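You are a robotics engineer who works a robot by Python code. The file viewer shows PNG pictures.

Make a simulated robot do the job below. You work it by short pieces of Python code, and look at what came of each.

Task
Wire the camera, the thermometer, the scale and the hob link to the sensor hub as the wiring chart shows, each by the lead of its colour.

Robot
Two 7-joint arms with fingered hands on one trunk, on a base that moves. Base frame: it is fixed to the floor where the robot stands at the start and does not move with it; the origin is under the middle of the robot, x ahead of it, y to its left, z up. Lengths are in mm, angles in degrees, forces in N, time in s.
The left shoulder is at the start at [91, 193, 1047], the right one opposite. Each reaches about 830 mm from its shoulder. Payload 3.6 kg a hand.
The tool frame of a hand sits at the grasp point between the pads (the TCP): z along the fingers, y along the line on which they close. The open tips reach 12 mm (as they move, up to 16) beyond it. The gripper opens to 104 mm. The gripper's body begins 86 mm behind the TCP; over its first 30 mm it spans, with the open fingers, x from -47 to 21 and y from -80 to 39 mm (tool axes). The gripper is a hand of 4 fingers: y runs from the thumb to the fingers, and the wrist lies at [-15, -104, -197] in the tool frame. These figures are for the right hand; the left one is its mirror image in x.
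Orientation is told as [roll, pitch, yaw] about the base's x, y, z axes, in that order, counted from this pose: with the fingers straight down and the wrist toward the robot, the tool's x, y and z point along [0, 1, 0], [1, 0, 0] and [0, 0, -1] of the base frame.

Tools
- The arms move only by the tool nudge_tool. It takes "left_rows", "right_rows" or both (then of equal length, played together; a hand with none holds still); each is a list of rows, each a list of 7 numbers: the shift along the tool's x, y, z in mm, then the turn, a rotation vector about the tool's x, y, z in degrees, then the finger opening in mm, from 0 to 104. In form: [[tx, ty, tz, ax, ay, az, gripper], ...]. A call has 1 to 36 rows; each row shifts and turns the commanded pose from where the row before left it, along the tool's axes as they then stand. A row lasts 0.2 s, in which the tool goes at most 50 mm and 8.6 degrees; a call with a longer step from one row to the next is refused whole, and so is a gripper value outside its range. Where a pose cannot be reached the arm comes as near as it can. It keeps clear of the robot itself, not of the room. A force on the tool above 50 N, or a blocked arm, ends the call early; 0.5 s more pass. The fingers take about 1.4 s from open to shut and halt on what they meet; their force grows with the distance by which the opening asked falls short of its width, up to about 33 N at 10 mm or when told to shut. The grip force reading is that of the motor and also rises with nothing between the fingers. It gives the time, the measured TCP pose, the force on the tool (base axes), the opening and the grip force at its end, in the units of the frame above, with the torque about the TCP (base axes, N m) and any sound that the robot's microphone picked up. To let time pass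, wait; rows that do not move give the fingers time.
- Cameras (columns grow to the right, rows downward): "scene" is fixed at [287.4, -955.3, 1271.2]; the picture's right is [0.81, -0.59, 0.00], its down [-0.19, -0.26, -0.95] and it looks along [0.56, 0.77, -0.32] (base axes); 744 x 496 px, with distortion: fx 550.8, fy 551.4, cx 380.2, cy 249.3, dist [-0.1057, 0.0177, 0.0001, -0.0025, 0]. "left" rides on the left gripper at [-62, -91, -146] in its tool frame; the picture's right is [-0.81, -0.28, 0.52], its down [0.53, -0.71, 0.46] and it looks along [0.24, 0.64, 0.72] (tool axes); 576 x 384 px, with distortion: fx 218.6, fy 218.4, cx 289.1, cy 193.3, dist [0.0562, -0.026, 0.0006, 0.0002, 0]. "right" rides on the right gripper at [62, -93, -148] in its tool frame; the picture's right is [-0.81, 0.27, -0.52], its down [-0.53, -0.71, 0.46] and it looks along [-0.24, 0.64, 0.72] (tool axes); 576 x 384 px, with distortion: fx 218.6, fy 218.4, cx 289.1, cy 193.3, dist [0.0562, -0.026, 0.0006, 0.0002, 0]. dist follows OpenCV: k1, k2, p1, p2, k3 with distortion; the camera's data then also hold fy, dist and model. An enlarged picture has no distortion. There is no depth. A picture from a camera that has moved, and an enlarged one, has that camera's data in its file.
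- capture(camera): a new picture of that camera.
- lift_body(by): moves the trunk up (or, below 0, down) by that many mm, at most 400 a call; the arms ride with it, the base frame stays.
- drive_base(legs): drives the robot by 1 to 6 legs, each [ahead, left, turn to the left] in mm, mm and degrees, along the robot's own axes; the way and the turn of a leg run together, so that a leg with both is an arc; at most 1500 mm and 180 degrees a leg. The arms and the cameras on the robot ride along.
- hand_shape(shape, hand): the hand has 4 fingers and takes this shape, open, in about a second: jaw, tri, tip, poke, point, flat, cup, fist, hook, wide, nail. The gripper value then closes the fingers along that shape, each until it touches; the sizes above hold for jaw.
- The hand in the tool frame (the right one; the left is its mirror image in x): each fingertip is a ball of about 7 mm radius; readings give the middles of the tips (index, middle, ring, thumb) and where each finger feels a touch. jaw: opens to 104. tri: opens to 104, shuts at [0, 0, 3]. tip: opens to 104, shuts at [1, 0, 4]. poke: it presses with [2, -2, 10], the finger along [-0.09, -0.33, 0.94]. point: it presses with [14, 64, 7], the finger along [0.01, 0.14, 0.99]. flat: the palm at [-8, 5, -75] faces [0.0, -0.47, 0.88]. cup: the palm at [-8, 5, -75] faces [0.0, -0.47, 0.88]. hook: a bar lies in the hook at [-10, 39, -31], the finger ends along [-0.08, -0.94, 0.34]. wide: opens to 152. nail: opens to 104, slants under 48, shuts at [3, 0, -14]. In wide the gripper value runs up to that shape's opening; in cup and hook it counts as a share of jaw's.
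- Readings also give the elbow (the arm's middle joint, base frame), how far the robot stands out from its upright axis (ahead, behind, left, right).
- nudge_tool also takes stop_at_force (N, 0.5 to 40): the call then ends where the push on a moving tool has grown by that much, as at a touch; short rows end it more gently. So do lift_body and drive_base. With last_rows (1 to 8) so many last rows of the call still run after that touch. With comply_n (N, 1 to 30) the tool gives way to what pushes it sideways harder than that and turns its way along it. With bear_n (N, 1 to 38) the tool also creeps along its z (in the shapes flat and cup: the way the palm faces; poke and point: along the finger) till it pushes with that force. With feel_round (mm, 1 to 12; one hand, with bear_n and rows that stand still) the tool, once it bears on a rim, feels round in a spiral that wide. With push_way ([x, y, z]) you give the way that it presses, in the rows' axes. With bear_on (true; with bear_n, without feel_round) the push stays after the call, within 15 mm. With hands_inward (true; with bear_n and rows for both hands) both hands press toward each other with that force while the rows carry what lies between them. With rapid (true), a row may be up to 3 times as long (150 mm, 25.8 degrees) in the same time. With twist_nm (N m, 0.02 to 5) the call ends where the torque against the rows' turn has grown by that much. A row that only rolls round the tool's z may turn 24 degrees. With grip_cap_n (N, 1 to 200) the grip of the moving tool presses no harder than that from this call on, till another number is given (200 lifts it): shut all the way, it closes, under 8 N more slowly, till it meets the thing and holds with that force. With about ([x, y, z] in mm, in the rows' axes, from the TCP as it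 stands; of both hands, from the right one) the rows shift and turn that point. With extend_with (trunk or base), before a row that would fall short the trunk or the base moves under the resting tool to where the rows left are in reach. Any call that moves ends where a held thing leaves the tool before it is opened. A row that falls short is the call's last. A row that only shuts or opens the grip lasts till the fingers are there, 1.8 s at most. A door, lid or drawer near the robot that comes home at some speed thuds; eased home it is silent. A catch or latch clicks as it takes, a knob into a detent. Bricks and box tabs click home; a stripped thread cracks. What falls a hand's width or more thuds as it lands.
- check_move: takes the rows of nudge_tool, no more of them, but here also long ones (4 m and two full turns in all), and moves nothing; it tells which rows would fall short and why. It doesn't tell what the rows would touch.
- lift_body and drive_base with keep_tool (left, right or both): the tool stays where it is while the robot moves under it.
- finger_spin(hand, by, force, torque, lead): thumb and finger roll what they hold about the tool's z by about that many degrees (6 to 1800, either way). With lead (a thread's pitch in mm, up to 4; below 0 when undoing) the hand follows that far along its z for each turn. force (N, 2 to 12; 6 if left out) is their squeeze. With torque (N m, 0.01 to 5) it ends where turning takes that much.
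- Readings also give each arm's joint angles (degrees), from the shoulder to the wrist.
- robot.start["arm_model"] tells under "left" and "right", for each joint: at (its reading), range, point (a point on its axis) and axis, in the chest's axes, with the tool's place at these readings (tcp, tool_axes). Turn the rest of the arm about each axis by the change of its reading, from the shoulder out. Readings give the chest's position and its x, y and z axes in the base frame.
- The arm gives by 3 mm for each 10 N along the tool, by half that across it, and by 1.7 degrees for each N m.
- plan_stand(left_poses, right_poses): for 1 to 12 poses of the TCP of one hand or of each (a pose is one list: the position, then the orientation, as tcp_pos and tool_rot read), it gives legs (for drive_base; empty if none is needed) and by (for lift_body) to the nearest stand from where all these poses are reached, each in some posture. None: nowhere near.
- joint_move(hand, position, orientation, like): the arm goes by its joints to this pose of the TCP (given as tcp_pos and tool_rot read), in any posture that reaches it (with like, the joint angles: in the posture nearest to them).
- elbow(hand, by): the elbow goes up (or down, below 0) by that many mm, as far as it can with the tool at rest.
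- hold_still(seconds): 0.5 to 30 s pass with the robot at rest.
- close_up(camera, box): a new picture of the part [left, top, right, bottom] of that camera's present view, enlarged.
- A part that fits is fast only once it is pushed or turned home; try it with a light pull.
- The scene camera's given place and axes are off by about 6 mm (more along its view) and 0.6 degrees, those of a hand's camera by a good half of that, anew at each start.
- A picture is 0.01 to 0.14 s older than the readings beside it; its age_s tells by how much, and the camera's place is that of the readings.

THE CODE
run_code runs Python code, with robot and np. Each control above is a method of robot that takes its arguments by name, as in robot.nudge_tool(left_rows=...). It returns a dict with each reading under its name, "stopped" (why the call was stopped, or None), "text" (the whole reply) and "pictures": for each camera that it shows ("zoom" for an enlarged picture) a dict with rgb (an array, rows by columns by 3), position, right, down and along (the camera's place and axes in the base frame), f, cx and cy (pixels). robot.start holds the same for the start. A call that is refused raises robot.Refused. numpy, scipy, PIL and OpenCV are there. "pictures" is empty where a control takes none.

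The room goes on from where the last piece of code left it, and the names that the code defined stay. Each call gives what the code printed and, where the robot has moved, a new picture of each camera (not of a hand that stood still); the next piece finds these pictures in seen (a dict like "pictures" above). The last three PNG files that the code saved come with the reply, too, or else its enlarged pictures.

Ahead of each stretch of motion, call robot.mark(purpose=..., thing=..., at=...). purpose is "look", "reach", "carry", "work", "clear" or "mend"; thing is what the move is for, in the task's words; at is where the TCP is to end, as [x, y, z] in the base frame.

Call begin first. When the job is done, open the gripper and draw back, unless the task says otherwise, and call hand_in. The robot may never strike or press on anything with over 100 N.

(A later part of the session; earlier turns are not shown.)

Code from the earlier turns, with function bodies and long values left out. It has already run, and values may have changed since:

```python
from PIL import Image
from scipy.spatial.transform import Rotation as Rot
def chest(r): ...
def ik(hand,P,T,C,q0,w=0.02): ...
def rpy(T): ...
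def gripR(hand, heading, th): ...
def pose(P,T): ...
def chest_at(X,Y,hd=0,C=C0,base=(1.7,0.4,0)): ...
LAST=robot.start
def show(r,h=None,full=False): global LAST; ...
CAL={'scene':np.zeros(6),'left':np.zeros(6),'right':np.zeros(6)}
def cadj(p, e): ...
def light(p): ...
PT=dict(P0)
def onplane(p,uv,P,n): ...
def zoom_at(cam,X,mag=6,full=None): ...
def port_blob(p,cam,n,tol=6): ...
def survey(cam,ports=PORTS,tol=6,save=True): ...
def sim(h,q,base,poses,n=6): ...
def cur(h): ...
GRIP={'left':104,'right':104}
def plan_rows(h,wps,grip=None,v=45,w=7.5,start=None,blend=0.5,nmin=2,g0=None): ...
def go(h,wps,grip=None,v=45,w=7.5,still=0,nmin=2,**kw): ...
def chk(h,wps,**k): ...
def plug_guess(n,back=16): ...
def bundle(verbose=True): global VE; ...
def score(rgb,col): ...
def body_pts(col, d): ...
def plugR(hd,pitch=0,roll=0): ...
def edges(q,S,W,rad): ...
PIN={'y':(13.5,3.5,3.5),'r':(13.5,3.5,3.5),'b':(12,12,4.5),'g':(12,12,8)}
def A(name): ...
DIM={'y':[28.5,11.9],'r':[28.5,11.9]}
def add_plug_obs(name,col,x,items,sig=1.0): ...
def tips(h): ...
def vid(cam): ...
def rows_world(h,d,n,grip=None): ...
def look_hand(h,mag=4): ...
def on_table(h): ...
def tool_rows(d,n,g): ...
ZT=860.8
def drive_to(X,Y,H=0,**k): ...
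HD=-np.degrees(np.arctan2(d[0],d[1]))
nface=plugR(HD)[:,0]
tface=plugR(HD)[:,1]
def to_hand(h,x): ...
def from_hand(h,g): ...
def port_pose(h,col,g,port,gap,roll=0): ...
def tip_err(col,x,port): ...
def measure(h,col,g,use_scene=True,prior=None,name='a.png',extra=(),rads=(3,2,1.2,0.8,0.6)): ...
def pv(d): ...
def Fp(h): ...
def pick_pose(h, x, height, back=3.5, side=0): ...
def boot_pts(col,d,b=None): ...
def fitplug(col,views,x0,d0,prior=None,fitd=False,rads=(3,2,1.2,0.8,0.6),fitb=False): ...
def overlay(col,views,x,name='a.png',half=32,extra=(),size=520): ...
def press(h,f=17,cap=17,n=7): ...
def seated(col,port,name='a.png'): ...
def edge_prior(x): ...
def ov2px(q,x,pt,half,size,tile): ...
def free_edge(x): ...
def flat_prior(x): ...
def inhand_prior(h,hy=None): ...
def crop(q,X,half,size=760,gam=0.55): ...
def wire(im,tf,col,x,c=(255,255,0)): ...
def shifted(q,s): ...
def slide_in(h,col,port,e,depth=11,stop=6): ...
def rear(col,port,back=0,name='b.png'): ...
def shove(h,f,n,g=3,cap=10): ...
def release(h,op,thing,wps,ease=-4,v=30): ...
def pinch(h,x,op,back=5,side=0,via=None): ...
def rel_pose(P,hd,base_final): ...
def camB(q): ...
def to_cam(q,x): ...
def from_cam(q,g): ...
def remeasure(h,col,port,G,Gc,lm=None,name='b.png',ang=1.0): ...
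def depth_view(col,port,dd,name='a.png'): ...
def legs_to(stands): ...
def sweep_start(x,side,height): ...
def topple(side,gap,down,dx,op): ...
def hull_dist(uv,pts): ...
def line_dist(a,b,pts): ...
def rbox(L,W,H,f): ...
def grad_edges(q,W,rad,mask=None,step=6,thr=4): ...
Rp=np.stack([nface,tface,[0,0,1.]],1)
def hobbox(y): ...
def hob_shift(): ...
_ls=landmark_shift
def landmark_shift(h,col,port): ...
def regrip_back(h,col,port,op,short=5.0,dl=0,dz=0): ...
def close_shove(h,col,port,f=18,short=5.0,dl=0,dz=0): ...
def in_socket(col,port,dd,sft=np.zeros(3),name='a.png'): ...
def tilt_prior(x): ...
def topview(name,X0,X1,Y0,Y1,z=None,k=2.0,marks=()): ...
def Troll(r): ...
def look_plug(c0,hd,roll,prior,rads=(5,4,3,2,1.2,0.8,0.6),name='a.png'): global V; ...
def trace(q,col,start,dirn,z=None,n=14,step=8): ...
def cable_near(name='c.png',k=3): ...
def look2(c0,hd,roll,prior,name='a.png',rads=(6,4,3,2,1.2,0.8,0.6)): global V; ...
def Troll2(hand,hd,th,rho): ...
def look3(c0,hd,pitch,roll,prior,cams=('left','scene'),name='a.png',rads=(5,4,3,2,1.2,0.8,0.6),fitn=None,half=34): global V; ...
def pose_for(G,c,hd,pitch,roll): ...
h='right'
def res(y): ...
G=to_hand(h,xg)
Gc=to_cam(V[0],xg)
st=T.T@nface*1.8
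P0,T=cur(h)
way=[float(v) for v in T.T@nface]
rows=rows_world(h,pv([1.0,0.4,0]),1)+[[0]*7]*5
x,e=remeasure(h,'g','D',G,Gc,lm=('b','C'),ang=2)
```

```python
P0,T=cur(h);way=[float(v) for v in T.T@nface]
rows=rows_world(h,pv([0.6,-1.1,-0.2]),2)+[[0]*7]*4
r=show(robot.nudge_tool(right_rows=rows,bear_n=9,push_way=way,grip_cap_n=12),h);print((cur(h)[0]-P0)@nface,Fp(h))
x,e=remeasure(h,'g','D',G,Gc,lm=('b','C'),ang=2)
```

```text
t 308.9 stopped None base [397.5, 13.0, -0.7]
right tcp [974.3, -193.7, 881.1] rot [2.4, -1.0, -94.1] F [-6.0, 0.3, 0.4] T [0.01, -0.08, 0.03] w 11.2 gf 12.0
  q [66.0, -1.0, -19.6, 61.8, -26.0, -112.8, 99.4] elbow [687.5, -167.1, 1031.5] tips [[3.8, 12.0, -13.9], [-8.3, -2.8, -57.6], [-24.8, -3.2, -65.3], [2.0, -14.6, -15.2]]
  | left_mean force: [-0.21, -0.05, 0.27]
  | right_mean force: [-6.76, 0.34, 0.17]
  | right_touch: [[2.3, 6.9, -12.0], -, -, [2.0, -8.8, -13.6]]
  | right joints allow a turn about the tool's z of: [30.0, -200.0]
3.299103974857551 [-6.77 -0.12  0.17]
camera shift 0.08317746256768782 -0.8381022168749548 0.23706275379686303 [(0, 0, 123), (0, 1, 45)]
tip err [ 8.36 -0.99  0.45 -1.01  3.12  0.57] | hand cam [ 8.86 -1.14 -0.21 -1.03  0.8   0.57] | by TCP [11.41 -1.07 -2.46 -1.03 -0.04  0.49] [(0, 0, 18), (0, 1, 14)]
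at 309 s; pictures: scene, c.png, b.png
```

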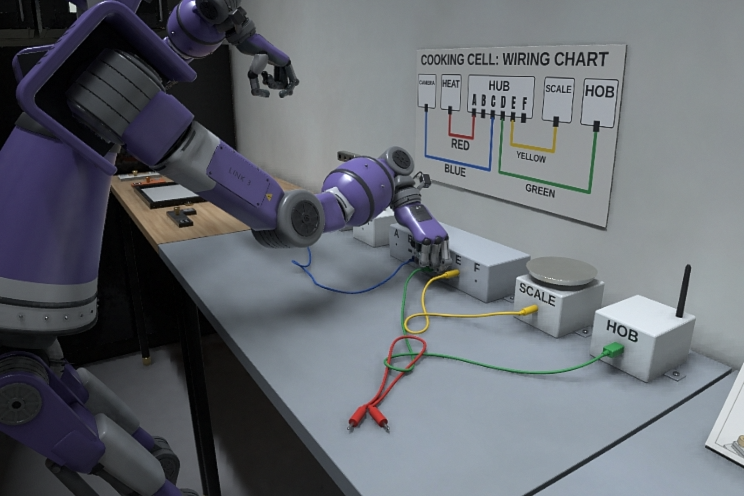

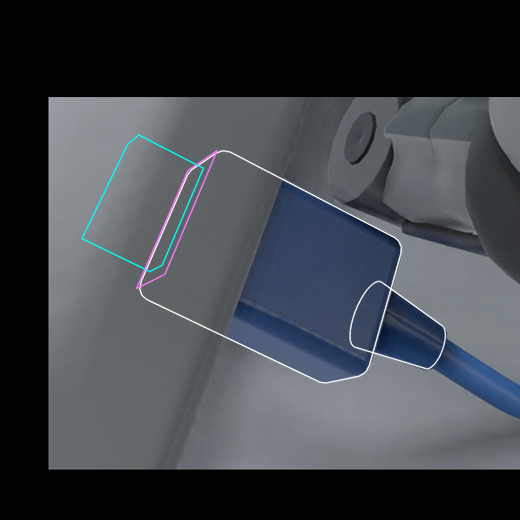

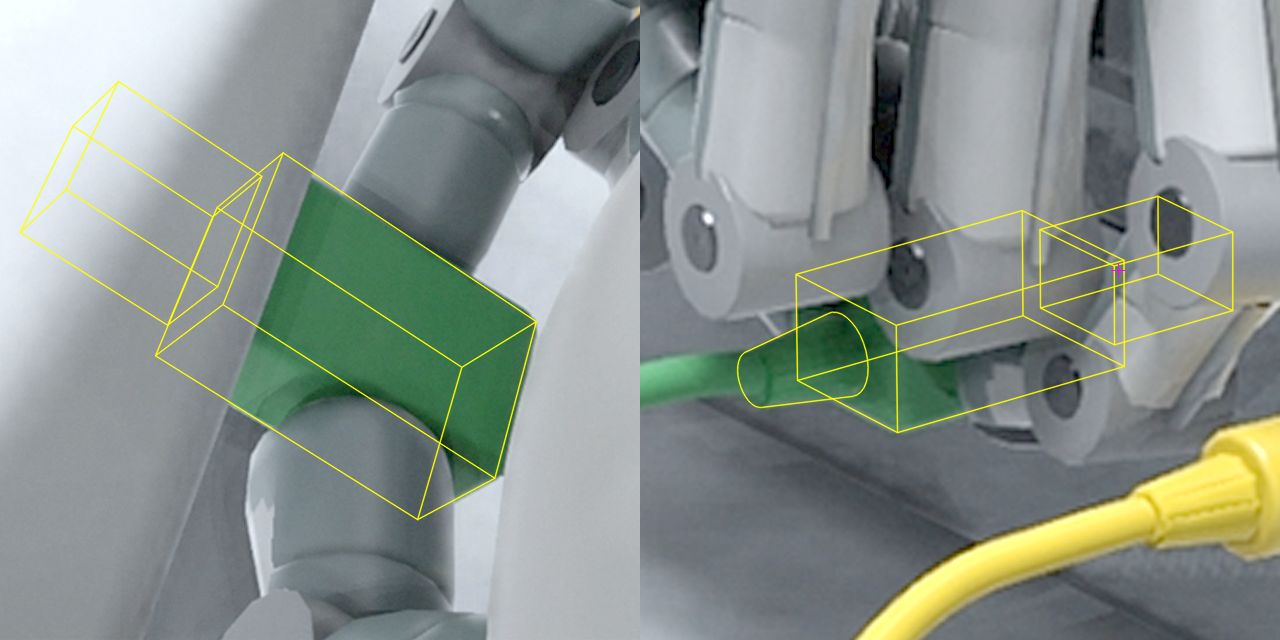

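```python
regrip_back(h,'g','D',19,short=5.4,dl=-0.4,dz=-0.4)
sft=_ls(h,'b','C');y=in_socket('g','D',8.5,sft)
```

```text
t 310.4 stopped None base [397.5, 13.0, -0.7]
right tcp [975.1, -196.7, 880.9] rot [2.3, -0.8, -94.1] F [-1.5, -3.8, 1.1] T [0.11, -0.06, 0.07] w 19.6 gf 0.0
  q [66.1, -0.9, -19.5, 61.6, -25.9, -112.5, 99.3] elbow [687.5, -167.1, 1031.5] tips [[2.6, 16.2, -14.1], [-8.3, -2.8, -57.6], [-24.8, -3.2, -65.3], [2.3, -17.9, -15.0]]
  | right_touch: [-, -, -, [-1.0, -48.2, -21.8]]
  | right joints allow a turn about the tool's z of: [30.0, -200.0]
t 312.0 stopped None base [397.5, 13.0, -0.7]
right tcp [955.1, -191.4, 882.9] rot [-0.2, -0.4, -94.0] F [-0.2, -0.6, -0.6] T [0.01, -0.01, -0.01] w 19.6 gf 0.1
  q [62.8, -3.7, -14.3, 66.9, -32.3, -115.3, 93.6] elbow [671.3, -156.5, 1017.6] tips [[2.3, 17.0, -14.0], [-8.9, -3.3, -52.1], [-24.8, -6.7, -58.5], [1.5, -17.9, -14.7]]
  | right joints allow a turn about the tool's z of: [40.0, -210.0]
TCP in port frame [np.float64(-43.7913294815829), np.float64(-0.8667462890367306), np.float64(-13.211283811874523)]
camera shift 1.355263337286087 -2.175783044951891 0.3743538384801468 [(0, 0, 127), (0, 1, 5)]
in socket [ 9.75 -2.02  0.14  1.4   0.93  0.16] in hand (camera) [ 25.89   0.48 -15.51] by TCP [ 25.86   1.89 -12.98] [(0, 0, 144), (0, 1, 37)]
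at 312 s; pictures: scene, right, c.png, a.png
```

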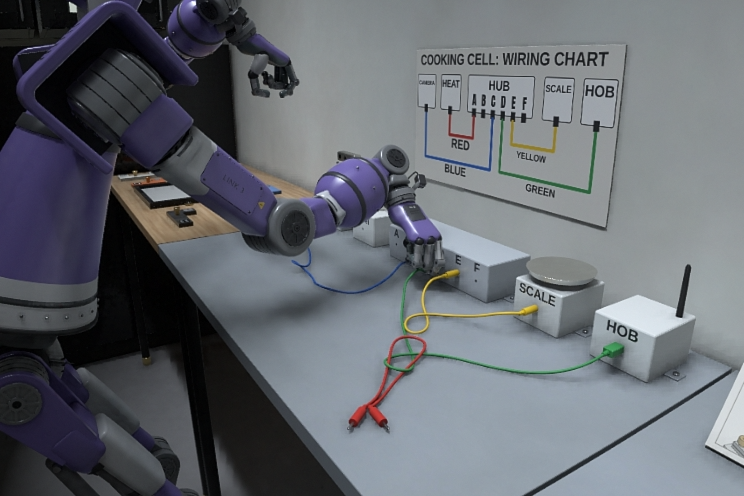

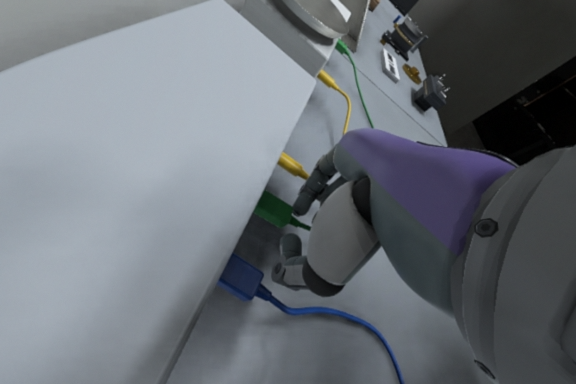

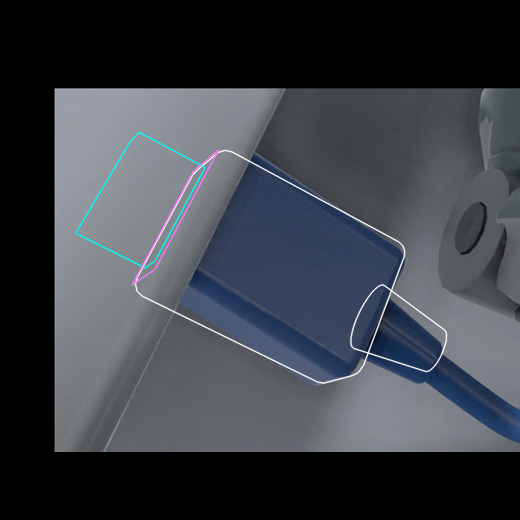

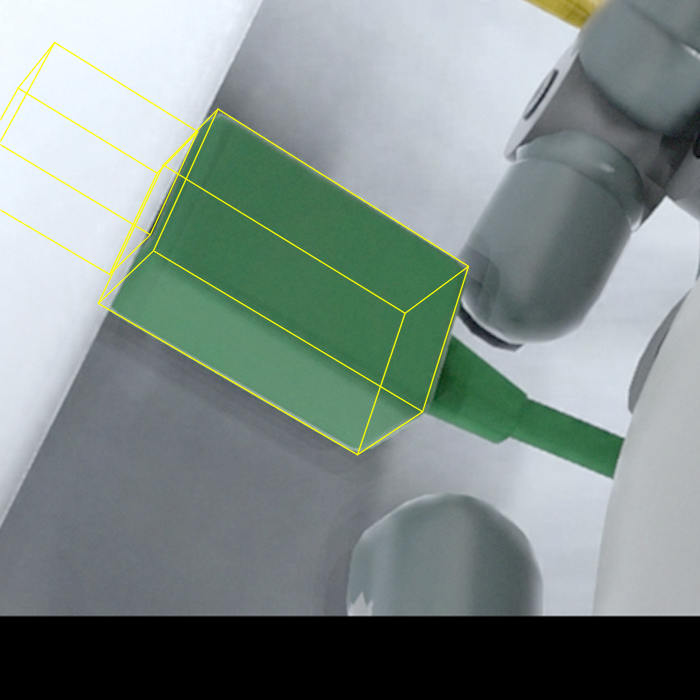

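```python
ok=close_shove(h,'g','D',short=4.7,dl=-1.4,dz=0.0);print(ok)
y=in_socket('g','D',14)
yb=in_socket('b','C',9,name='c.png')
```

```text
corr [ 1.49 -1.73  0.  ]
t 313.7 stopped None base [397.5, 13.0, -0.7]
right tcp [955.7, -193.0, 883.1] rot [-0.2, -0.3, -94.1] F [-3.9, 0.3, 0.3] T [-0.01, -0.07, -0.01] w 6.6 gf 4.9
  q [63.0, -3.6, -14.2, 66.5, -32.2, -115.1, 93.7] elbow [672.2, -153.0, 1021.3] tips [[4.1, 7.6, -14.1], [-7.8, -3.3, -54.1], [-25.2, -6.3, -61.1], [2.4, -11.1, -16.1]]
  | left_mean force: [-0.29, -0.24, 0.0]
  | right_mean force: [-2.55, -0.43, 0.35]
  | right_touch: [[8.3, 5.7, -14.9], -, -, [4.8, -8.3, -14.6]]
  | right joints allow a turn about the tool's z of: [40.0, -210.0]
t 316.0 stopped None base [397.5, 13.0, -0.7]
right tcp [961.5, -194.3, 882.6] rot [-0.2, -0.3, -94.2] F [-14.1, -0.4, 0.6] T [-0.05, -0.2, -0.06] w 3.2 gf 1.4
  q [64.7, -3.9, -13.8, 63.3, -32.1, -113.9, 94.3] elbow [679.7, -152.4, 1026.7] tips [[4.0, 8.3, -12.5], [-8.1, -4.3, -48.5], [-25.3, -6.3, -56.9], [1.1, -10.1, -16.2]]
  | left_mean force: [-0.09, -0.07, 0.18]
  | right_mean force: [-11.75, -0.86, 1.42]
  | right_touch: [[7.9, 8.1, -13.2], -, -, [7.1, -9.5, -16.5]]
  | right joints allow a turn about the tool's z of: [30.0, -200.0]
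  | heard: snap
went 5.875388757595386 F [-11.66  -1.66   1.42] TCP from face -37.20781524464555
True
in socket [13.33 -0.46  0.02 -1.01  0.38  0.18] in hand (camera) [ 23.51  -1.18 -14.99] by TCP [ 22.83  -3.39 -13.45] [(0, 0, 108), (0, 1, 11)]
in socket [ 7.19 -0.53 -0.07 -5.25 -0.11 -0.08] in hand (camera) [ 22.14 -54.67 -15.29] by TCP [ 21.45 -56.88 -13.75] [(0, 0, 139), (0, 1, 47)]
at 316 s; pictures: scene, right, a.png, c.png
```

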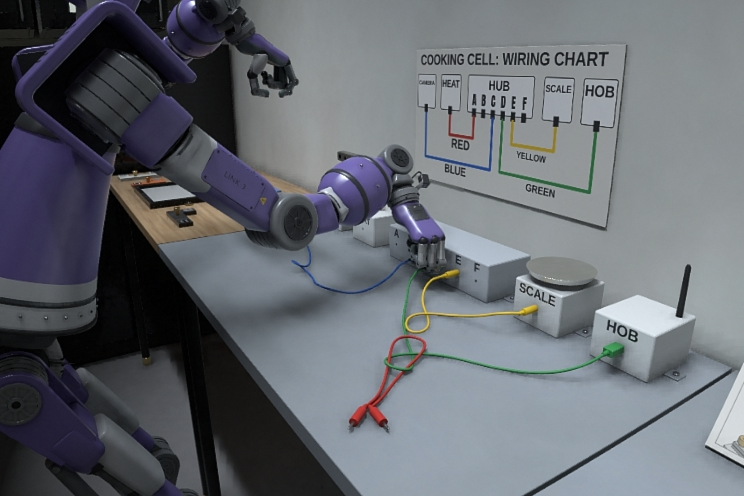

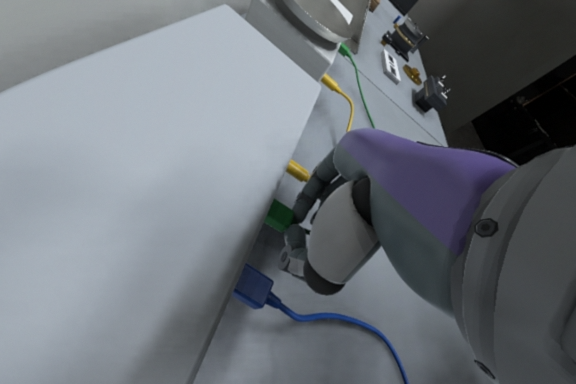

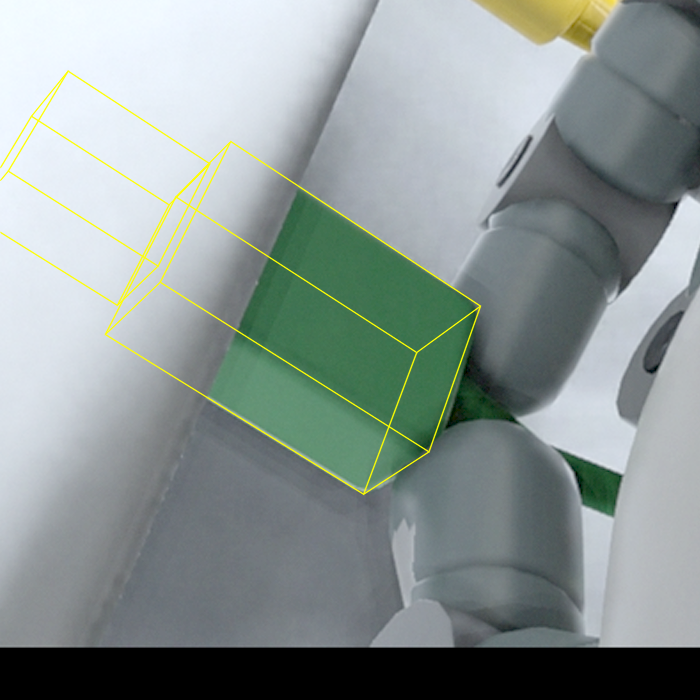

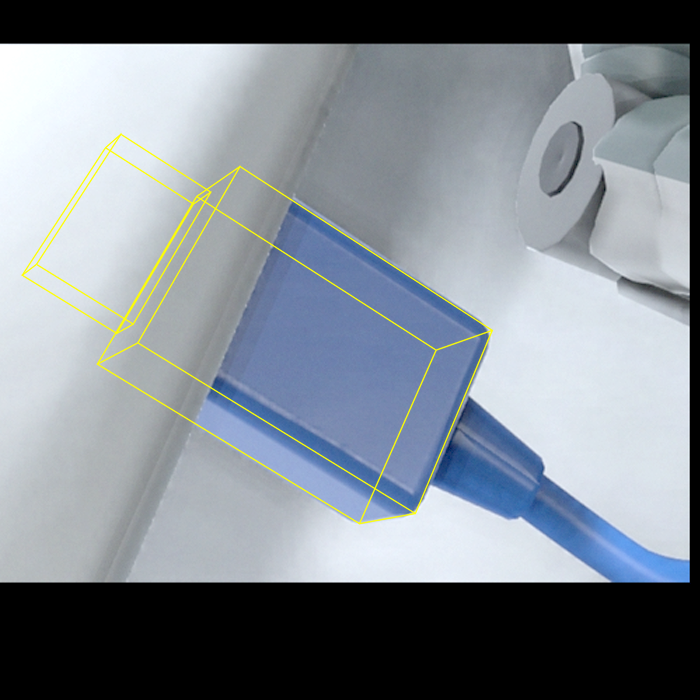

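```python
Tb=gripR(h,HD,0);Pb=PT['C']-nface*40.5+tface*1.2;Pb[2]=PT['C'][2]-13.2
P,T=cur(h);P1=P+pv([-3,0,0])
wps=[(P1+pv([-3,0,22]),T),(Pb+pv([-3,0,22]),Tb),(Pb,Tb)]
rows=rows_world(h,pv([-4.5,0,0]),1)+[[0,0,0,0,0,0,16]]+plan_rows(h,wps,start=(P1,T),v=16,grip=16)
print(robot.check_move(right_rows=rows)['text'])
sim(h,np.array(LAST['right_joint angles']),(397.5,13,-0.7),[(str(i),w[0],w[1]) for i,w in enumerate(wps)])
```

```text
every row is in reach
right fingertips at the last pose, as now bent (base frame): [[969.0, -144.0, 897.0], [958.0, -132.0, 933.0], [941.0, -129.0, 941.0], [967.0, -126.0, 900.0]]
(397.5, 13, -0.7) 0 maxerr 0.0 minmargin 0 [  63.   -8.   -8.   68.  -40. -115.   88.] elbow [ 673. -138. 1028.] min z 1028
(397.5, 13, -0.7) 1 maxerr 0.0 minmargin 0 [  65.  -15.   -7.   62.  -45. -114.   93.] elbow [ 676. -100. 1043.] min z 1030
(397.5, 13, -0.7) 2 maxerr 0.0 minmargin 1 [  65.  -15.   -7.   58.  -44. -111.   95.] elbow [ 676. -101. 1042.] min z 1042
at 316 s; pictures: scene
```

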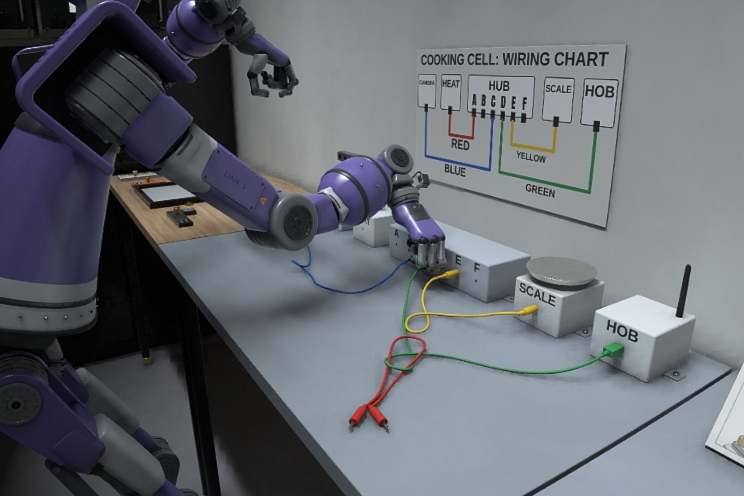

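```python
Pb=PT['C']-nface*43+tface*1.2;Pb[2]=PT['C'][2]-13.2
wps=[(P1+pv([-3,0,22]),T),(Pb+pv([-1,0,22]),Tb),(Pb,Tb)]
robot.mark(purpose='mend',thing='blue lead',at=[float(v) for v in Pb])
rows=rows_world(h,pv([-4.5,0,0]),1)+[[0,0,0,0,0,0,16]]+plan_rows(h,wps,start=(P1,T),v=14,grip=16,blend=0.35)+[[0,0,0,0,0,0,16]];GRIP[h]=16
show(robot.nudge_tool(right_rows=rows),h)
print('TCP in port frame',(cur(h)[0]-PT['C'])@Rp)
def in_socket(col,port,dd,sft=np.zeros(3),name='a.png',ys=6):
    L=DIM[col][0];c=PT[port]-nface*(L/2+PIN[col][0]-dd);q=shifted(cadj(zoom_at('right',c,5),CAL['right']),sft)
    y=fitplug(col,[q],np.r_[c,HD,0,0],DIM[col],prior=lambda y:[(y[2]-c[2])/0.2,(y[3]-HD)/ys,y[4]/1,y[5]/0.5],rads=(4,3,2,1.2,0.8,0.6))
    a,tf=crop(q,c-nface*6,30,700)
    if col in'gb': wire(a,tf,col,y);Image.fromarray(a).save(name)
    else: overlay(col,[q],y,name)
    print(port,'in socket',tip_err(col,y,port),'in hand (camera)',cur(h)[1].T@(y[:3]-q['position'])+np.array([62,-93,-148]),'by TCP',to_hand(h,y)['c'],fitplug.n);return y
yb=in_socket('b','C',8,name='c.png');y=in_socket('g','D',14)
```

```text
t 319.0 stopped None base [397.5, 13.0, -0.7]
right tcp [962.1, -135.2, 883.3] rot [-0.1, -0.1, -93.9] F [-0.5, 0.2, 0.5] T [0.0, 0.02, 0.02] w 16.1 gf 0.1
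  q [65.7, -12.2, -11.7, 59.2, -38.6, -113.6, 96.8] elbow [681.5, -110.2, 1035.6] tips [[2.5, 15.2, -13.5], [-9.4, -3.8, -47.5], [-25.1, -7.5, -54.6], [1.5, -15.7, -14.5]]
  | right joints allow a turn about the tool's z of: [30.0, -210.0]
TCP in port frame [-40.63   3.69 -12.7 ]
C in socket [ 9.28 -1.   -0.09 -5.33  0.27  0.19] in hand (camera) [ 26.77   2.94 -14.64] by TCP [ 27.29   2.62 -12.55] [(0, 0, 114), (0, 1, 39)]
D in socket [15.07 -0.54  0.18 -0.07  0.61  0.3 ] in hand (camera) [ 27.52  56.54 -14.74] by TCP [ 28.03  56.22 -12.65] [(0, 0, 92), (0, 1, 26)]
at 319 s; pictures: scene, right, c.png, a.png
```

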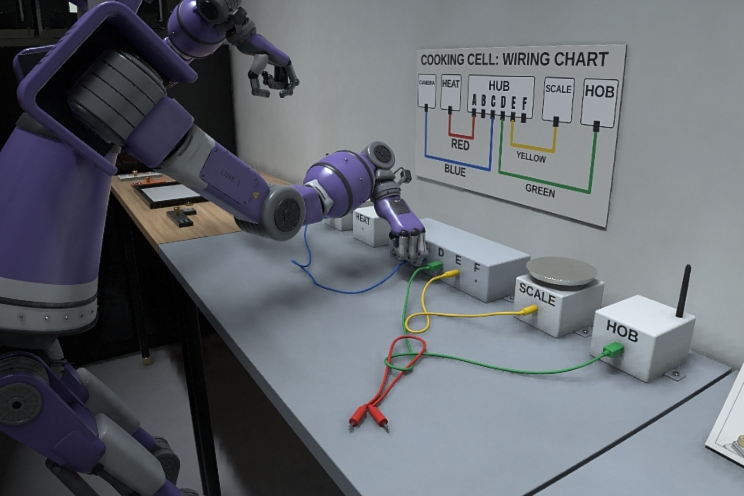

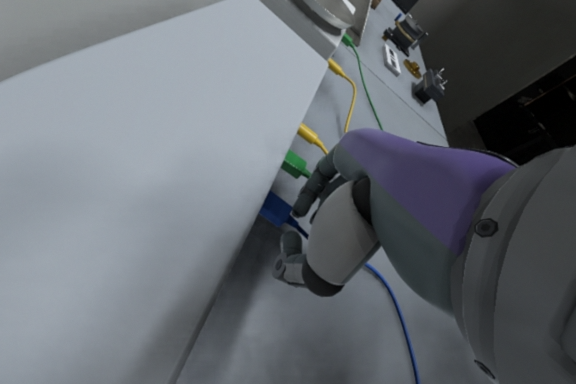

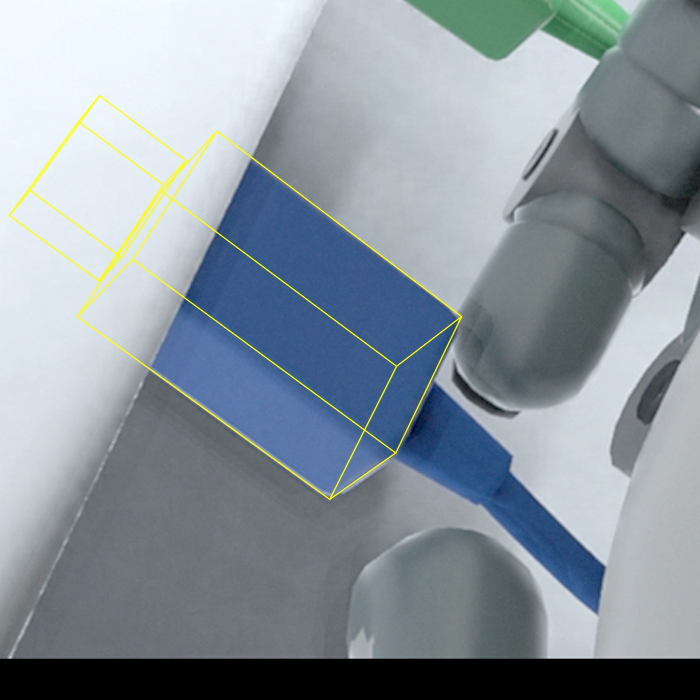

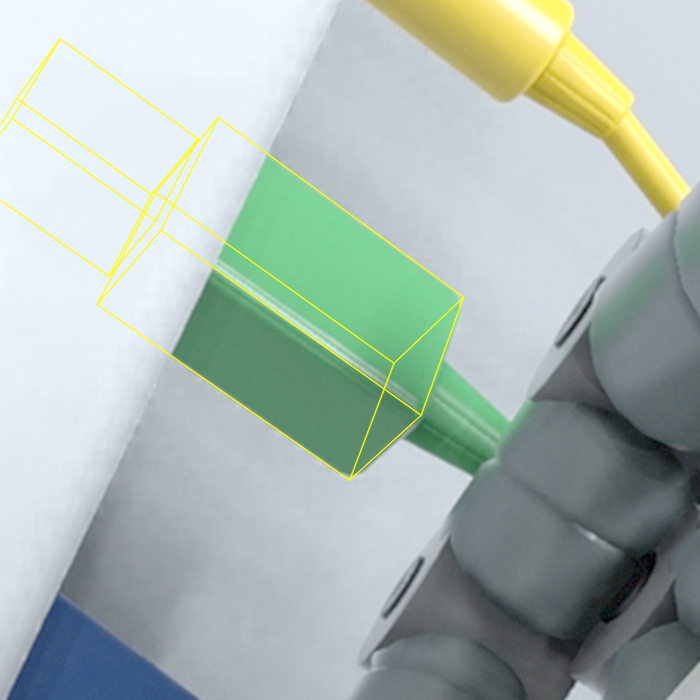

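```python
robot.mark(purpose='mend',thing='blue lead',at=[float(v) for v in cur(h)[0]+pv([4.5,-5.5,0])])
rows=rows_world(h,pv([1.8,-2.2,0.3]),1,grip=11)+[[0,0,0,0,0,0,3]];GRIP[h]=3
show(robot.nudge_tool(right_rows=rows,grip_cap_n=10),h)
P,T=cur(h);way=[float(v) for v in T.T@nface]
rows=rows_world(h,pv([0.5,-3.2,0]),3,grip=3)+[[0,0,0,0,0,0,3]]*4
show(robot.nudge_tool(right_rows=rows,bear_n=15,push_way=way,grip_cap_n=10),h);print(Fp(h))
yb=in_socket('b','C',9,name='c.png');y=in_socket('g','D',14)
```

```text
t 320.2 stopped None base [397.5, 13.0, -0.7]
right tcp [963.9, -138.7, 882.7] rot [-0.1, 0.0, -93.9] F [-3.0, 0.2, -0.6] T [0.04, -0.02, -0.04] w 6.2 gf 5.0
  q [66.3, -10.8, -13.7, 58.5, -35.7, -114.0, 98.0] elbow [682.0, -115.8, 1038.4] tips [[3.9, 7.3, -14.0], [-9.5, -4.2, -49.0], [-25.3, -7.2, -57.2], [2.6, -11.1, -16.3]]
  | right_touch: [[8.5, 7.1, -13.5], -, -, [3.1, -4.6, -14.2]]
  | right joints allow a turn about the tool's z of: [30.0, -210.0]
t 322.1 stopped None base [397.5, 13.0, -0.7]
right tcp [966.4, -140.3, 882.8] rot [-0.2, 0.0, -94.0] F [-15.4, 0.0, 1.2] T [0.01, -0.2, -0.03] w 2.7 gf 0.9
  q [67.2, -10.6, -13.2, 56.8, -35.4, -113.2, 98.3] elbow [684.6, -117.5, 1039.7] tips [[3.9, 8.0, -13.6], [-8.0, -4.3, -50.0], [-25.1, -7.0, -58.1], [0.5, -10.0, -16.2]]
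  | left_mean force: [-0.21, 0.0, -0.12]
  | right_mean force: [-13.41, -0.35, 1.36]
  | right_touch: [[6.6, 6.2, -13.4], -, -, [7.0, -8.4, -15.7]]
  | right joints allow a turn about the tool's z of: [20.0, -200.0]
[-13.35  -1.27   1.36]
C in socket [ 9.2  -0.22 -0.16 -0.5  -0.06  0.09] in hand (camera) [ 23.58  -1.5  -15.08] by TCP [ 22.45  -1.11 -13.14] [(0, 0, 101), (0, 1, 15)]
D in socket [13.69  0.01  0.05 -0.02  0.34  0.32] in hand (camera) [ 23.21  50.44 -15.21] by TCP [ 22.08  50.84 -13.27] [(0, 0, 85), (0, 1, 6)]
at 322 s; pictures: scene, right, c.png, a.png
```

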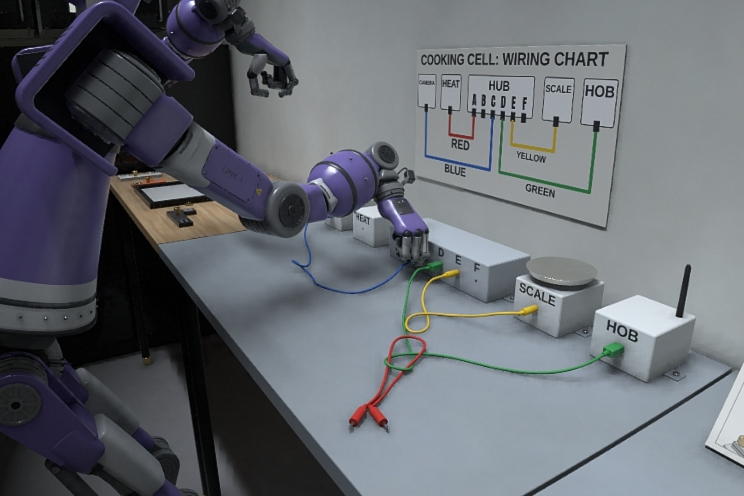

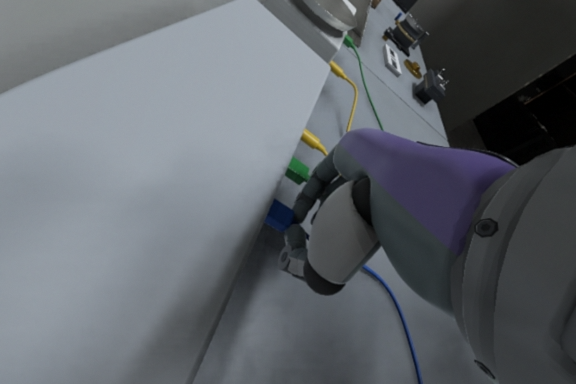

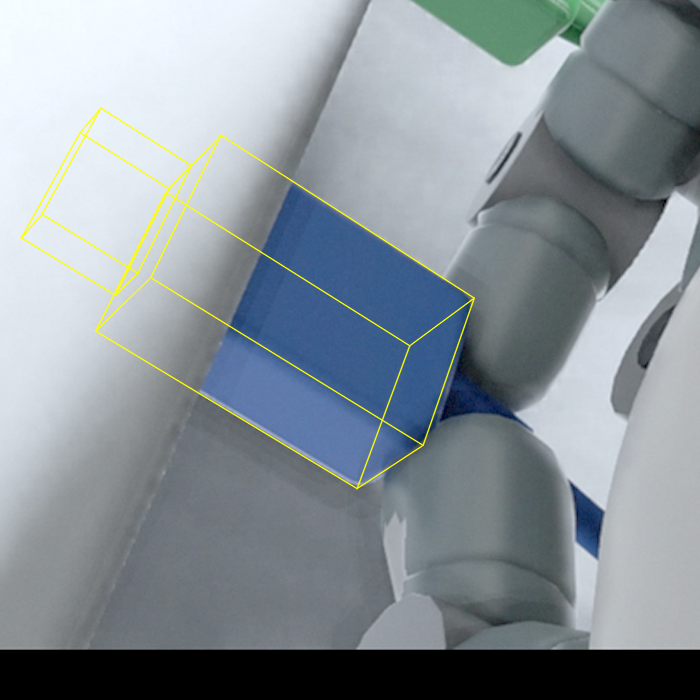

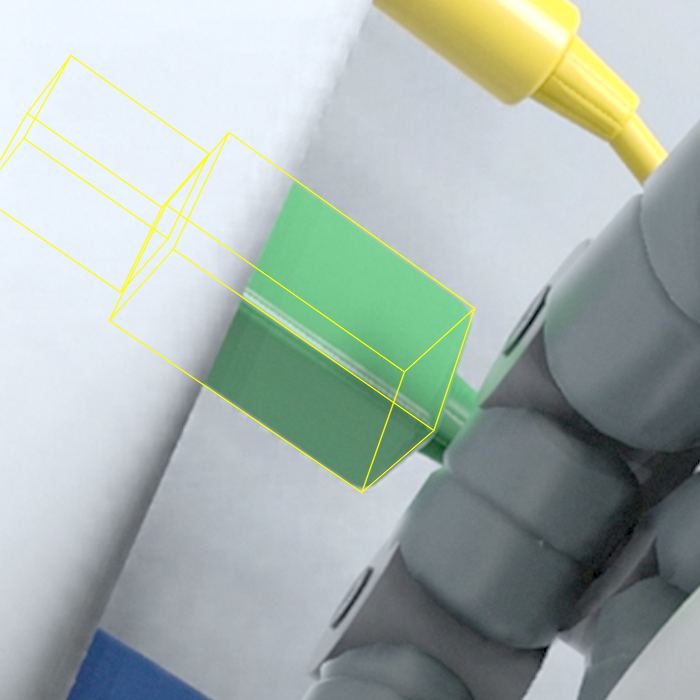

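```python
topview('top.png',530,1020,-620,50)
a=robot.close_up(camera='scene',box=[325,315,465,440])['pictures']['zoom']['rgb'];Image.fromarray(a).resize((1116,int(1116*a.shape[0]/a.shape[1])),Image.LANCZOS).save('s.png')
```

```text
at 322 s; pictures: top.png, s.png
```

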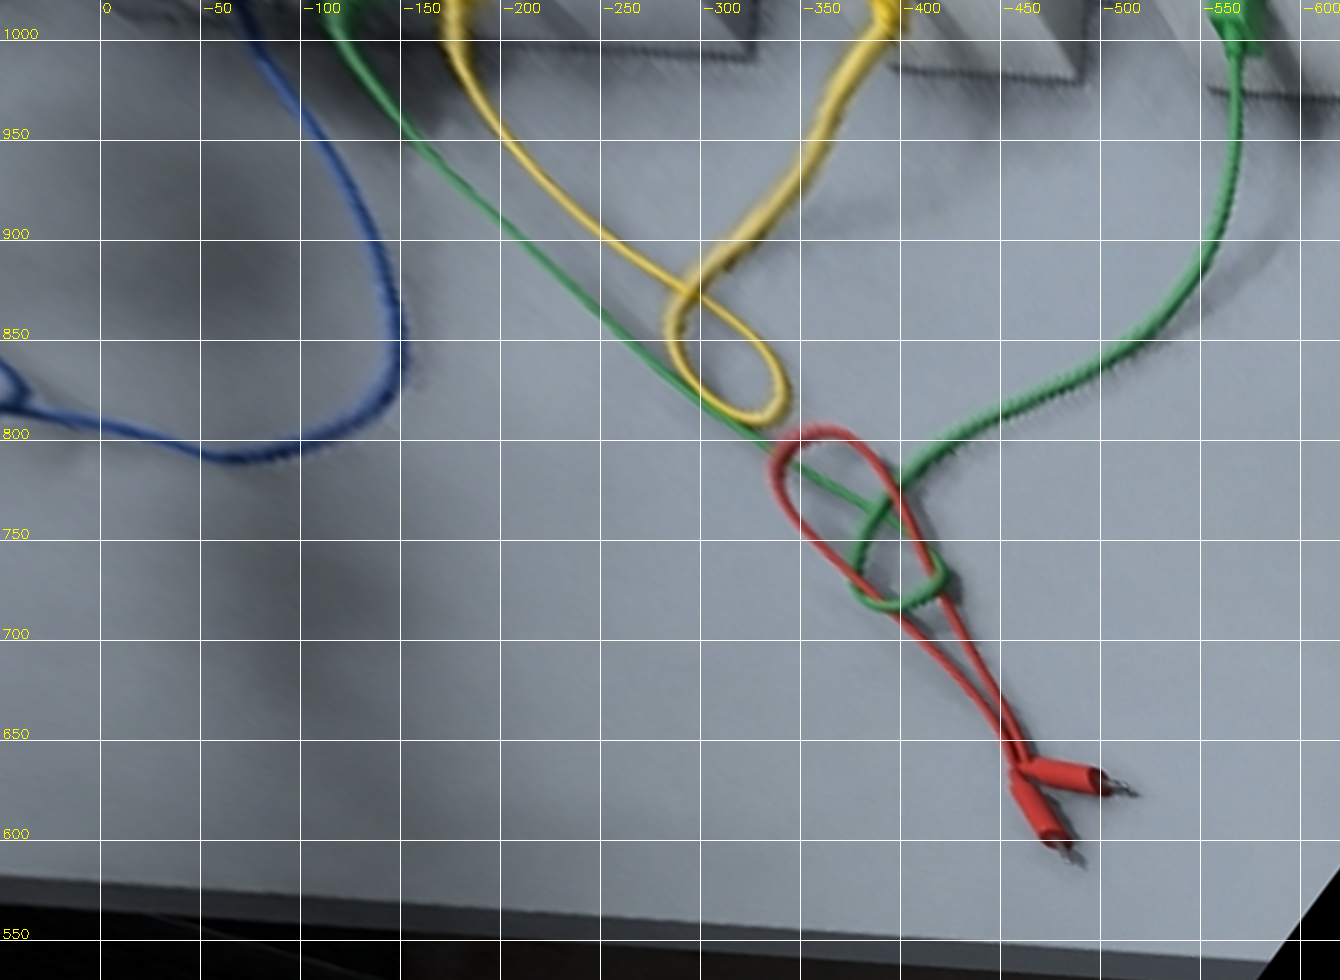

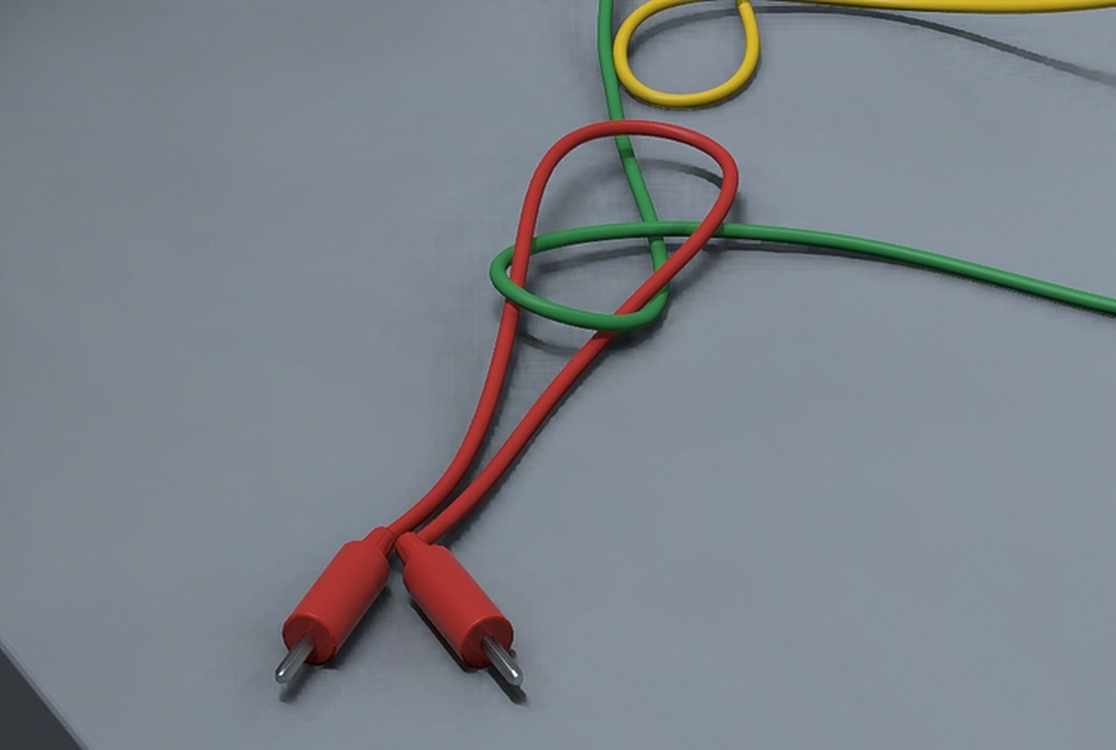

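```python
qs=cadj(zoom_at('scene',np.array([618,-480,ZT+6]),6),CAL['scene'])
r1=fitplug('r',[qs],np.r_[607,-473,ZT+6,-146,0,0],DIM['r'],prior=on_table(6),rads=(5,4,3,2,1.2,0.8,0.6));print(r1,fitplug.n)
r2=fitplug('r',[qs],np.r_[629,-487,ZT+6,-100,0,0],DIM['r'],prior=on_table(6),rads=(5,4,3,2,1.2,0.8,0.6));print(r2,fitplug.n)
overlay('r',[qs],r1,'a.png',size=600,half=40);overlay('r',[qs],r2,'b.png',size=600,half=40)
qL=np.array(LAST['left_joint angles'])
GL0=dict(c=np.array([-7.3,-1,-13.3]),R=np.diag([-1,1,-1.]),d=np.array(DIM['r']))
Pp,Tp=pick_pose('left',r1,0.5,4.5,0)
def ppose(port,gap): 
    T=gripR('left',HD,0);return PT[port]-nface*(14.25+14+gap)-T@GL0['c'],T
for b in[(250,-400,0),(250,-480,0),(220,-450,0),(280,-350,-15),(260,-420,-10)]:
    sim('left',np.array([25,12,-32,128,-15,-99,43.])*[1,1,1,1,1,1,1],b,[('over',Pp+[-25,-17,40],Tp),('pick',Pp,Tp),('pull',Pp+[-45,-70,190],gripR('left',-135,0))])
```

```text
[ 609.15 -475.98  866.79 -148.46    0.07    0.     28.5    11.9 ] [(0, 0, 99), (0, 1, 11)]
[ 628.09 -491.54  866.8  -100.06   -0.11    0.     28.5    11.9 ] [(0, 0, 70), (0, 1, 6)]
(250, -400, 0) over maxerr 0.0 minmargin 14 [ 41.  11. -50. 122.  24. -87.   4.] elbow [ 422. -172.  952.] min z 934
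(250, -400, 0) pick maxerr 0.0 minmargin 23 [ 41.  15. -50. 115.  27. -78.   0.] elbow [ 420. -149.  955.] min z 952
(250, -400, 0) pull maxerr 0.1 minmargin 0 [  64.   -6.  -57.  126.   24. -115.   35.] elbow [ 521. -266. 1024.] min z 956
(250, -480, 0) over maxerr 0.0 minmargin 11 [ 37.  24. -42. 130.  33. -84.   0.] elbow [ 400. -180.  962.] min z 935
(250, -480, 0) pick maxerr 0.0 minmargin 15 [ 36.  27. -42. 122.  36. -75.  -5.] elbow [ 395. -164.  967.] min z 963
(250, -480, 0) pull maxerr 0.1 minmargin 0 [  65.    8.  -51.  139.   36. -115.   37.] elbow [ 528. -266. 1025.] min z 965
(220, -450, 0) over maxerr 0.0 minmargin 14 [ 42.  17. -44. 122.  32. -85.  -1.] elbow [ 396. -183.  961.] min z 935
(220, -450, 0) pick maxerr 0.0 minmargin 23 [ 41.  21. -43. 114.  35. -76.  -6.] elbow [ 392. -167.  965.] min z 962
(220, -450, 0) pull maxerr 0.0 minmargin 1 [  63.    1.  -49.  129.   30. -114.   29.] elbow [ 492. -274. 1018.] min z 965
(280, -350, -15) over maxerr 0.0 minmargin 13 [ 35.  13. -48. 129.  13. -91.  14.] elbow [ 477. -155.  942.] min z 933
(280, -350, -15) pick maxerr 0.0 minmargin 16 [ 33.  18. -46. 124.  16. -80.  12.] elbow [ 477. -123.  946.] min z 943
(280, -350, -15) pull maxerr 0.2 minmargin 0 [  78.    3.  -66.  130.   33. -115.   62.] elbow [ 635. -256. 1077.] min z 945
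(260, -420, -10) over maxerr 0.0 minmargin 10 [ 34.  21. -43. 133.  23. -87.   9.] elbow [ 443. -161.  952.] min z 934
(260, -420, -10) pick maxerr 0.0 minmargin 13 [ 32.  26. -41. 126.  26. -77.   5.] elbow [ 439. -136.  959.] min z 954
(260, -420, -10) pull maxerr 0.1 minmargin 0 [  72.   10.  -59.  137.   35. -115.   53.] elbow [ 596. -255. 1055.] min z 956
at 322 s; pictures: a.png, b.png
```

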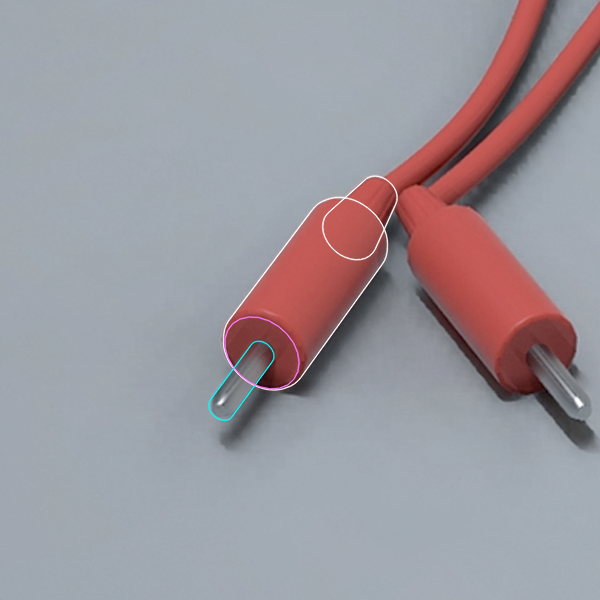

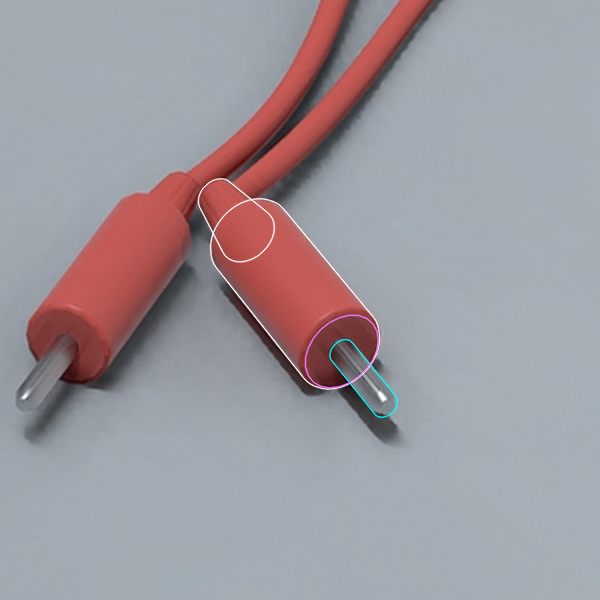

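```python
q0=np.array([41,15,-50,115,27,-78,0.])
for port,bs in(('A',[(410,-280,0),(410,-340,0),(410,-400,0),(380,-340,-10)]),('heat',[(415,-140,0),(415,-200,0),(415,-260,0)])):
    Pa,Ta=ppose(port,5)
    for b in bs:
        sim('left',q0,b,[('mid',np.array([b[0]+450,b[1]+150,960]),gripR('left',-60,0)),('pre',Pa-nface*40+[0,0,25],Ta),(port,Pa,Ta),('in',Pa+nface*22,Ta)])
for b in[(330,-330,0),(300,-330,0)]:
    sim('left',q0,b,[('pick2',np.array([695,-335,853]),gripR('left',-130,0))])
```

```text
(410, -280, 0) mid maxerr 0.1 minmargin 0 [  39.    3.  -19.  126.  -21. -115.   35.] elbow [580. -83. 949.] min z 949
(410, -280, 0) pre maxerr 0.0 minmargin 1 [  52.   -7.   -1.   89.  -47. -112.   69.] elbow [ 643. -127.  987.] min z 951
(410, -280, 0) A maxerr 0.0 minmargin 5 [  58.   -9.    3.   74.  -47. -104.   74.] elbow [ 667. -133. 1008.] min z 990
(410, -280, 0) in maxerr 0.0 minmargin 12 [  62.   -8.    3.   66.  -46. -101.   77.] elbow [ 685. -131. 1025.] min z 1010
(410, -340, 0) mid maxerr 0.1 minmargin 0 [  39.    3.  -19.  126.  -21. -115.   35.] elbow [ 580. -143.  949.] min z 949
(410, -340, 0) pre maxerr 0.0 minmargin 1 [  52.   -2.    4.   90.  -43. -109.   64.] elbow [ 644. -155.  985.] min z 950
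(410, -340, 0) A maxerr 0.0 minmargin 8 [  58.   -4.    7.   75.  -45. -100.   69.] elbow [ 669. -164. 1005.] min z 988
(410, -340, 0) in maxerr 0.0 minmargin 15 [ 62.  -4.   8.  67. -45. -98.  72.] elbow [ 686. -165. 1023.] min z 1008
(410, -400, 0) mid maxerr 0.1 minmargin 0 [  39.    3.  -19.  126.  -21. -115.   35.] elbow [ 580. -203.  949.] min z 949
(410, -400, 0) pre maxerr 0.0 minmargin 1 [  53.    4.    9.   88.  -38. -105.   61.] elbow [ 646. -181.  988.] min z 950
(410, -400, 0) A maxerr 0.0 minmargin 11 [ 59.   2.  11.  73. -41. -97.  66.] elbow [ 672. -191. 1008.] min z 991
(410, -400, 0) in maxerr 0.0 minmargin 18 [ 63.   2.  12.  65. -42. -94.  68.] elbow [ 690. -193. 1026.] min z 1011
(380, -340, -10) mid maxerr 0.1 minmargin 0 [  33.    1.   -6.  134.  -26. -115.   28.] elbow [ 551. -171.  938.] min z 938
(380, -340, -10) pre maxerr 0.0 minmargin 2 [  52.    1.   18.   90.  -47. -105.   60.] elbow [ 647. -179.  986.] min z 941
(380, -340, -10) A maxerr 0.0 minmargin 11 [ 58.  -0.  21.  75. -49. -97.  66.] elbow [ 671. -186. 1006.] min z 989
(380, -340, -10) in maxerr 0.0 minmargin 18 [ 63.   0.  22.  68. -51. -95.  68.] elbow [ 689. -187. 1024.] min z 1009
(415, -140, 0) mid maxerr 0.1 minmargin 0 [  39.    3.  -19.  126.  -21. -115.   35.] elbow [585.  57. 949.] min z 949
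(415, -140, 0) pre maxerr 0.0 minmargin 1 [  53.   -7.   -0.   88.  -46. -111.   69.] elbow [652.  16. 989.] min z 951
(415, -140, 0) heat maxerr 0.0 minmargin 5 [  59.   -8.    3.   72.  -47. -103.   75.] elbow [ 676.   10. 1011.] min z 993
(415, -140, 0) in maxerr 0.0 minmargin 12 [  63.   -8.    3.   64.  -46. -101.   78.] elbow [ 694.   12. 1029.] min z 1013
(415, -200, 0) mid maxerr 0.1 minmargin 0 [  39.    3.  -19.  126.  -21. -115.   35.] elbow [585.  -3. 949.] min z 949
(415, -200, 0) pre maxerr 0.0 minmargin 1 [  53.   -1.    4.   88.  -42. -108.   65.] elbow [653. -11. 988.] min z 950
(415, -200, 0) heat maxerr 0.0 minmargin 8 [  59.   -3.    7.   73.  -44. -100.   70.] elbow [ 678.  -20. 1009.] min z 991
(415, -200, 0) in maxerr 0.0 minmargin 16 [ 63.  -3.   8.  65. -45. -97.  72.] elbow [ 696.  -21. 1027.] min z 1012
(415, -260, 0) mid maxerr 0.1 minmargin 0 [  39.    3.  -19.  126.  -21. -115.   35.] elbow [585. -63. 949.] min z 949
(415, -260, 0) pre maxerr 0.0 minmargin 1 [  53.    5.    9.   86.  -38. -105.   61.] elbow [655. -37. 991.] min z 950
(415, -260, 0) heat maxerr 0.0 minmargin 12 [ 60.   3.  11.  71. -40. -96.  66.] elbow [ 681.  -47. 1012.] min z 994
(415, -260, 0) in maxerr 0.0 minmargin 19 [ 64.   2.  11.  63. -42. -93.  68.] elbow [ 699.  -49. 1031.] min z 1015
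(330, -330, 0) pick2 maxerr 0.0 minmargin 19 [ 32.  22. -44. 125.  17. -79.  14.] elbow [458. -42. 951.] min z 951
(300, -330, 0) pick2 maxerr 0.0 minmargin 25 [ 36.  20. -43. 119.  20. -78.  12.] elbow [448. -48. 955.] min z 955
at 322 s; pictures: none, as the robot has not moved
```

```python
h='right'
Prk=np.array([397.5+430,13-150,1200.]);Trk=gripR('right',90,0)
P,T=cur(h);P1=P+pv([-3,0,0])
wps=[(P1+pv([-4,0,24]),T),(np.array([905,-140,985.]),gripR(h,20,0)),(Prk,Trk)]
rows=rows_world(h,pv([-4.5,0,0]),1,grip=3)+[[0,0,0,0,0,0,16]]+plan_rows(h,wps,start=(P1,T),v=36,grip=16)
c=robot.check_move(right_rows=rows)['text'];print(c)
assert c.startswith('every row')
robot.mark(purpose='clear',thing='blue lead',at=[float(v) for v in Prk])
show(robot.nudge_tool(right_rows=rows),h);GRIP[h]=16
for col,port in(('b','C'),('g','D'),('y','E')): seated(col,port,'a.png')
```

```text
right hand would fall short: row 9, 10, 11, 12, 13, 14, 15, 16, 17 (row 9: the arm would meet the robot's body; short by 4.0 mm and 1.0 degrees; another posture of the arm reaches the last pose; with extend_with the robot looks for a place from which the rows are in reach)
right fingertips at the last pose, as now bent (base frame): [[838.0, -136.0, 1213.0], [826.0, -148.0, 1250.0], [823.0, -165.0, 1258.0], [820.0, -139.0, 1216.0]]
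Traceback (most recent call last):
  File "code162", line 7, in <module>
    assert c.startswith('every row')
           ~~~~~~~~~~~~^^^^^^^^^^^^^
AssertionError
at 322 s; pictures: scene
```

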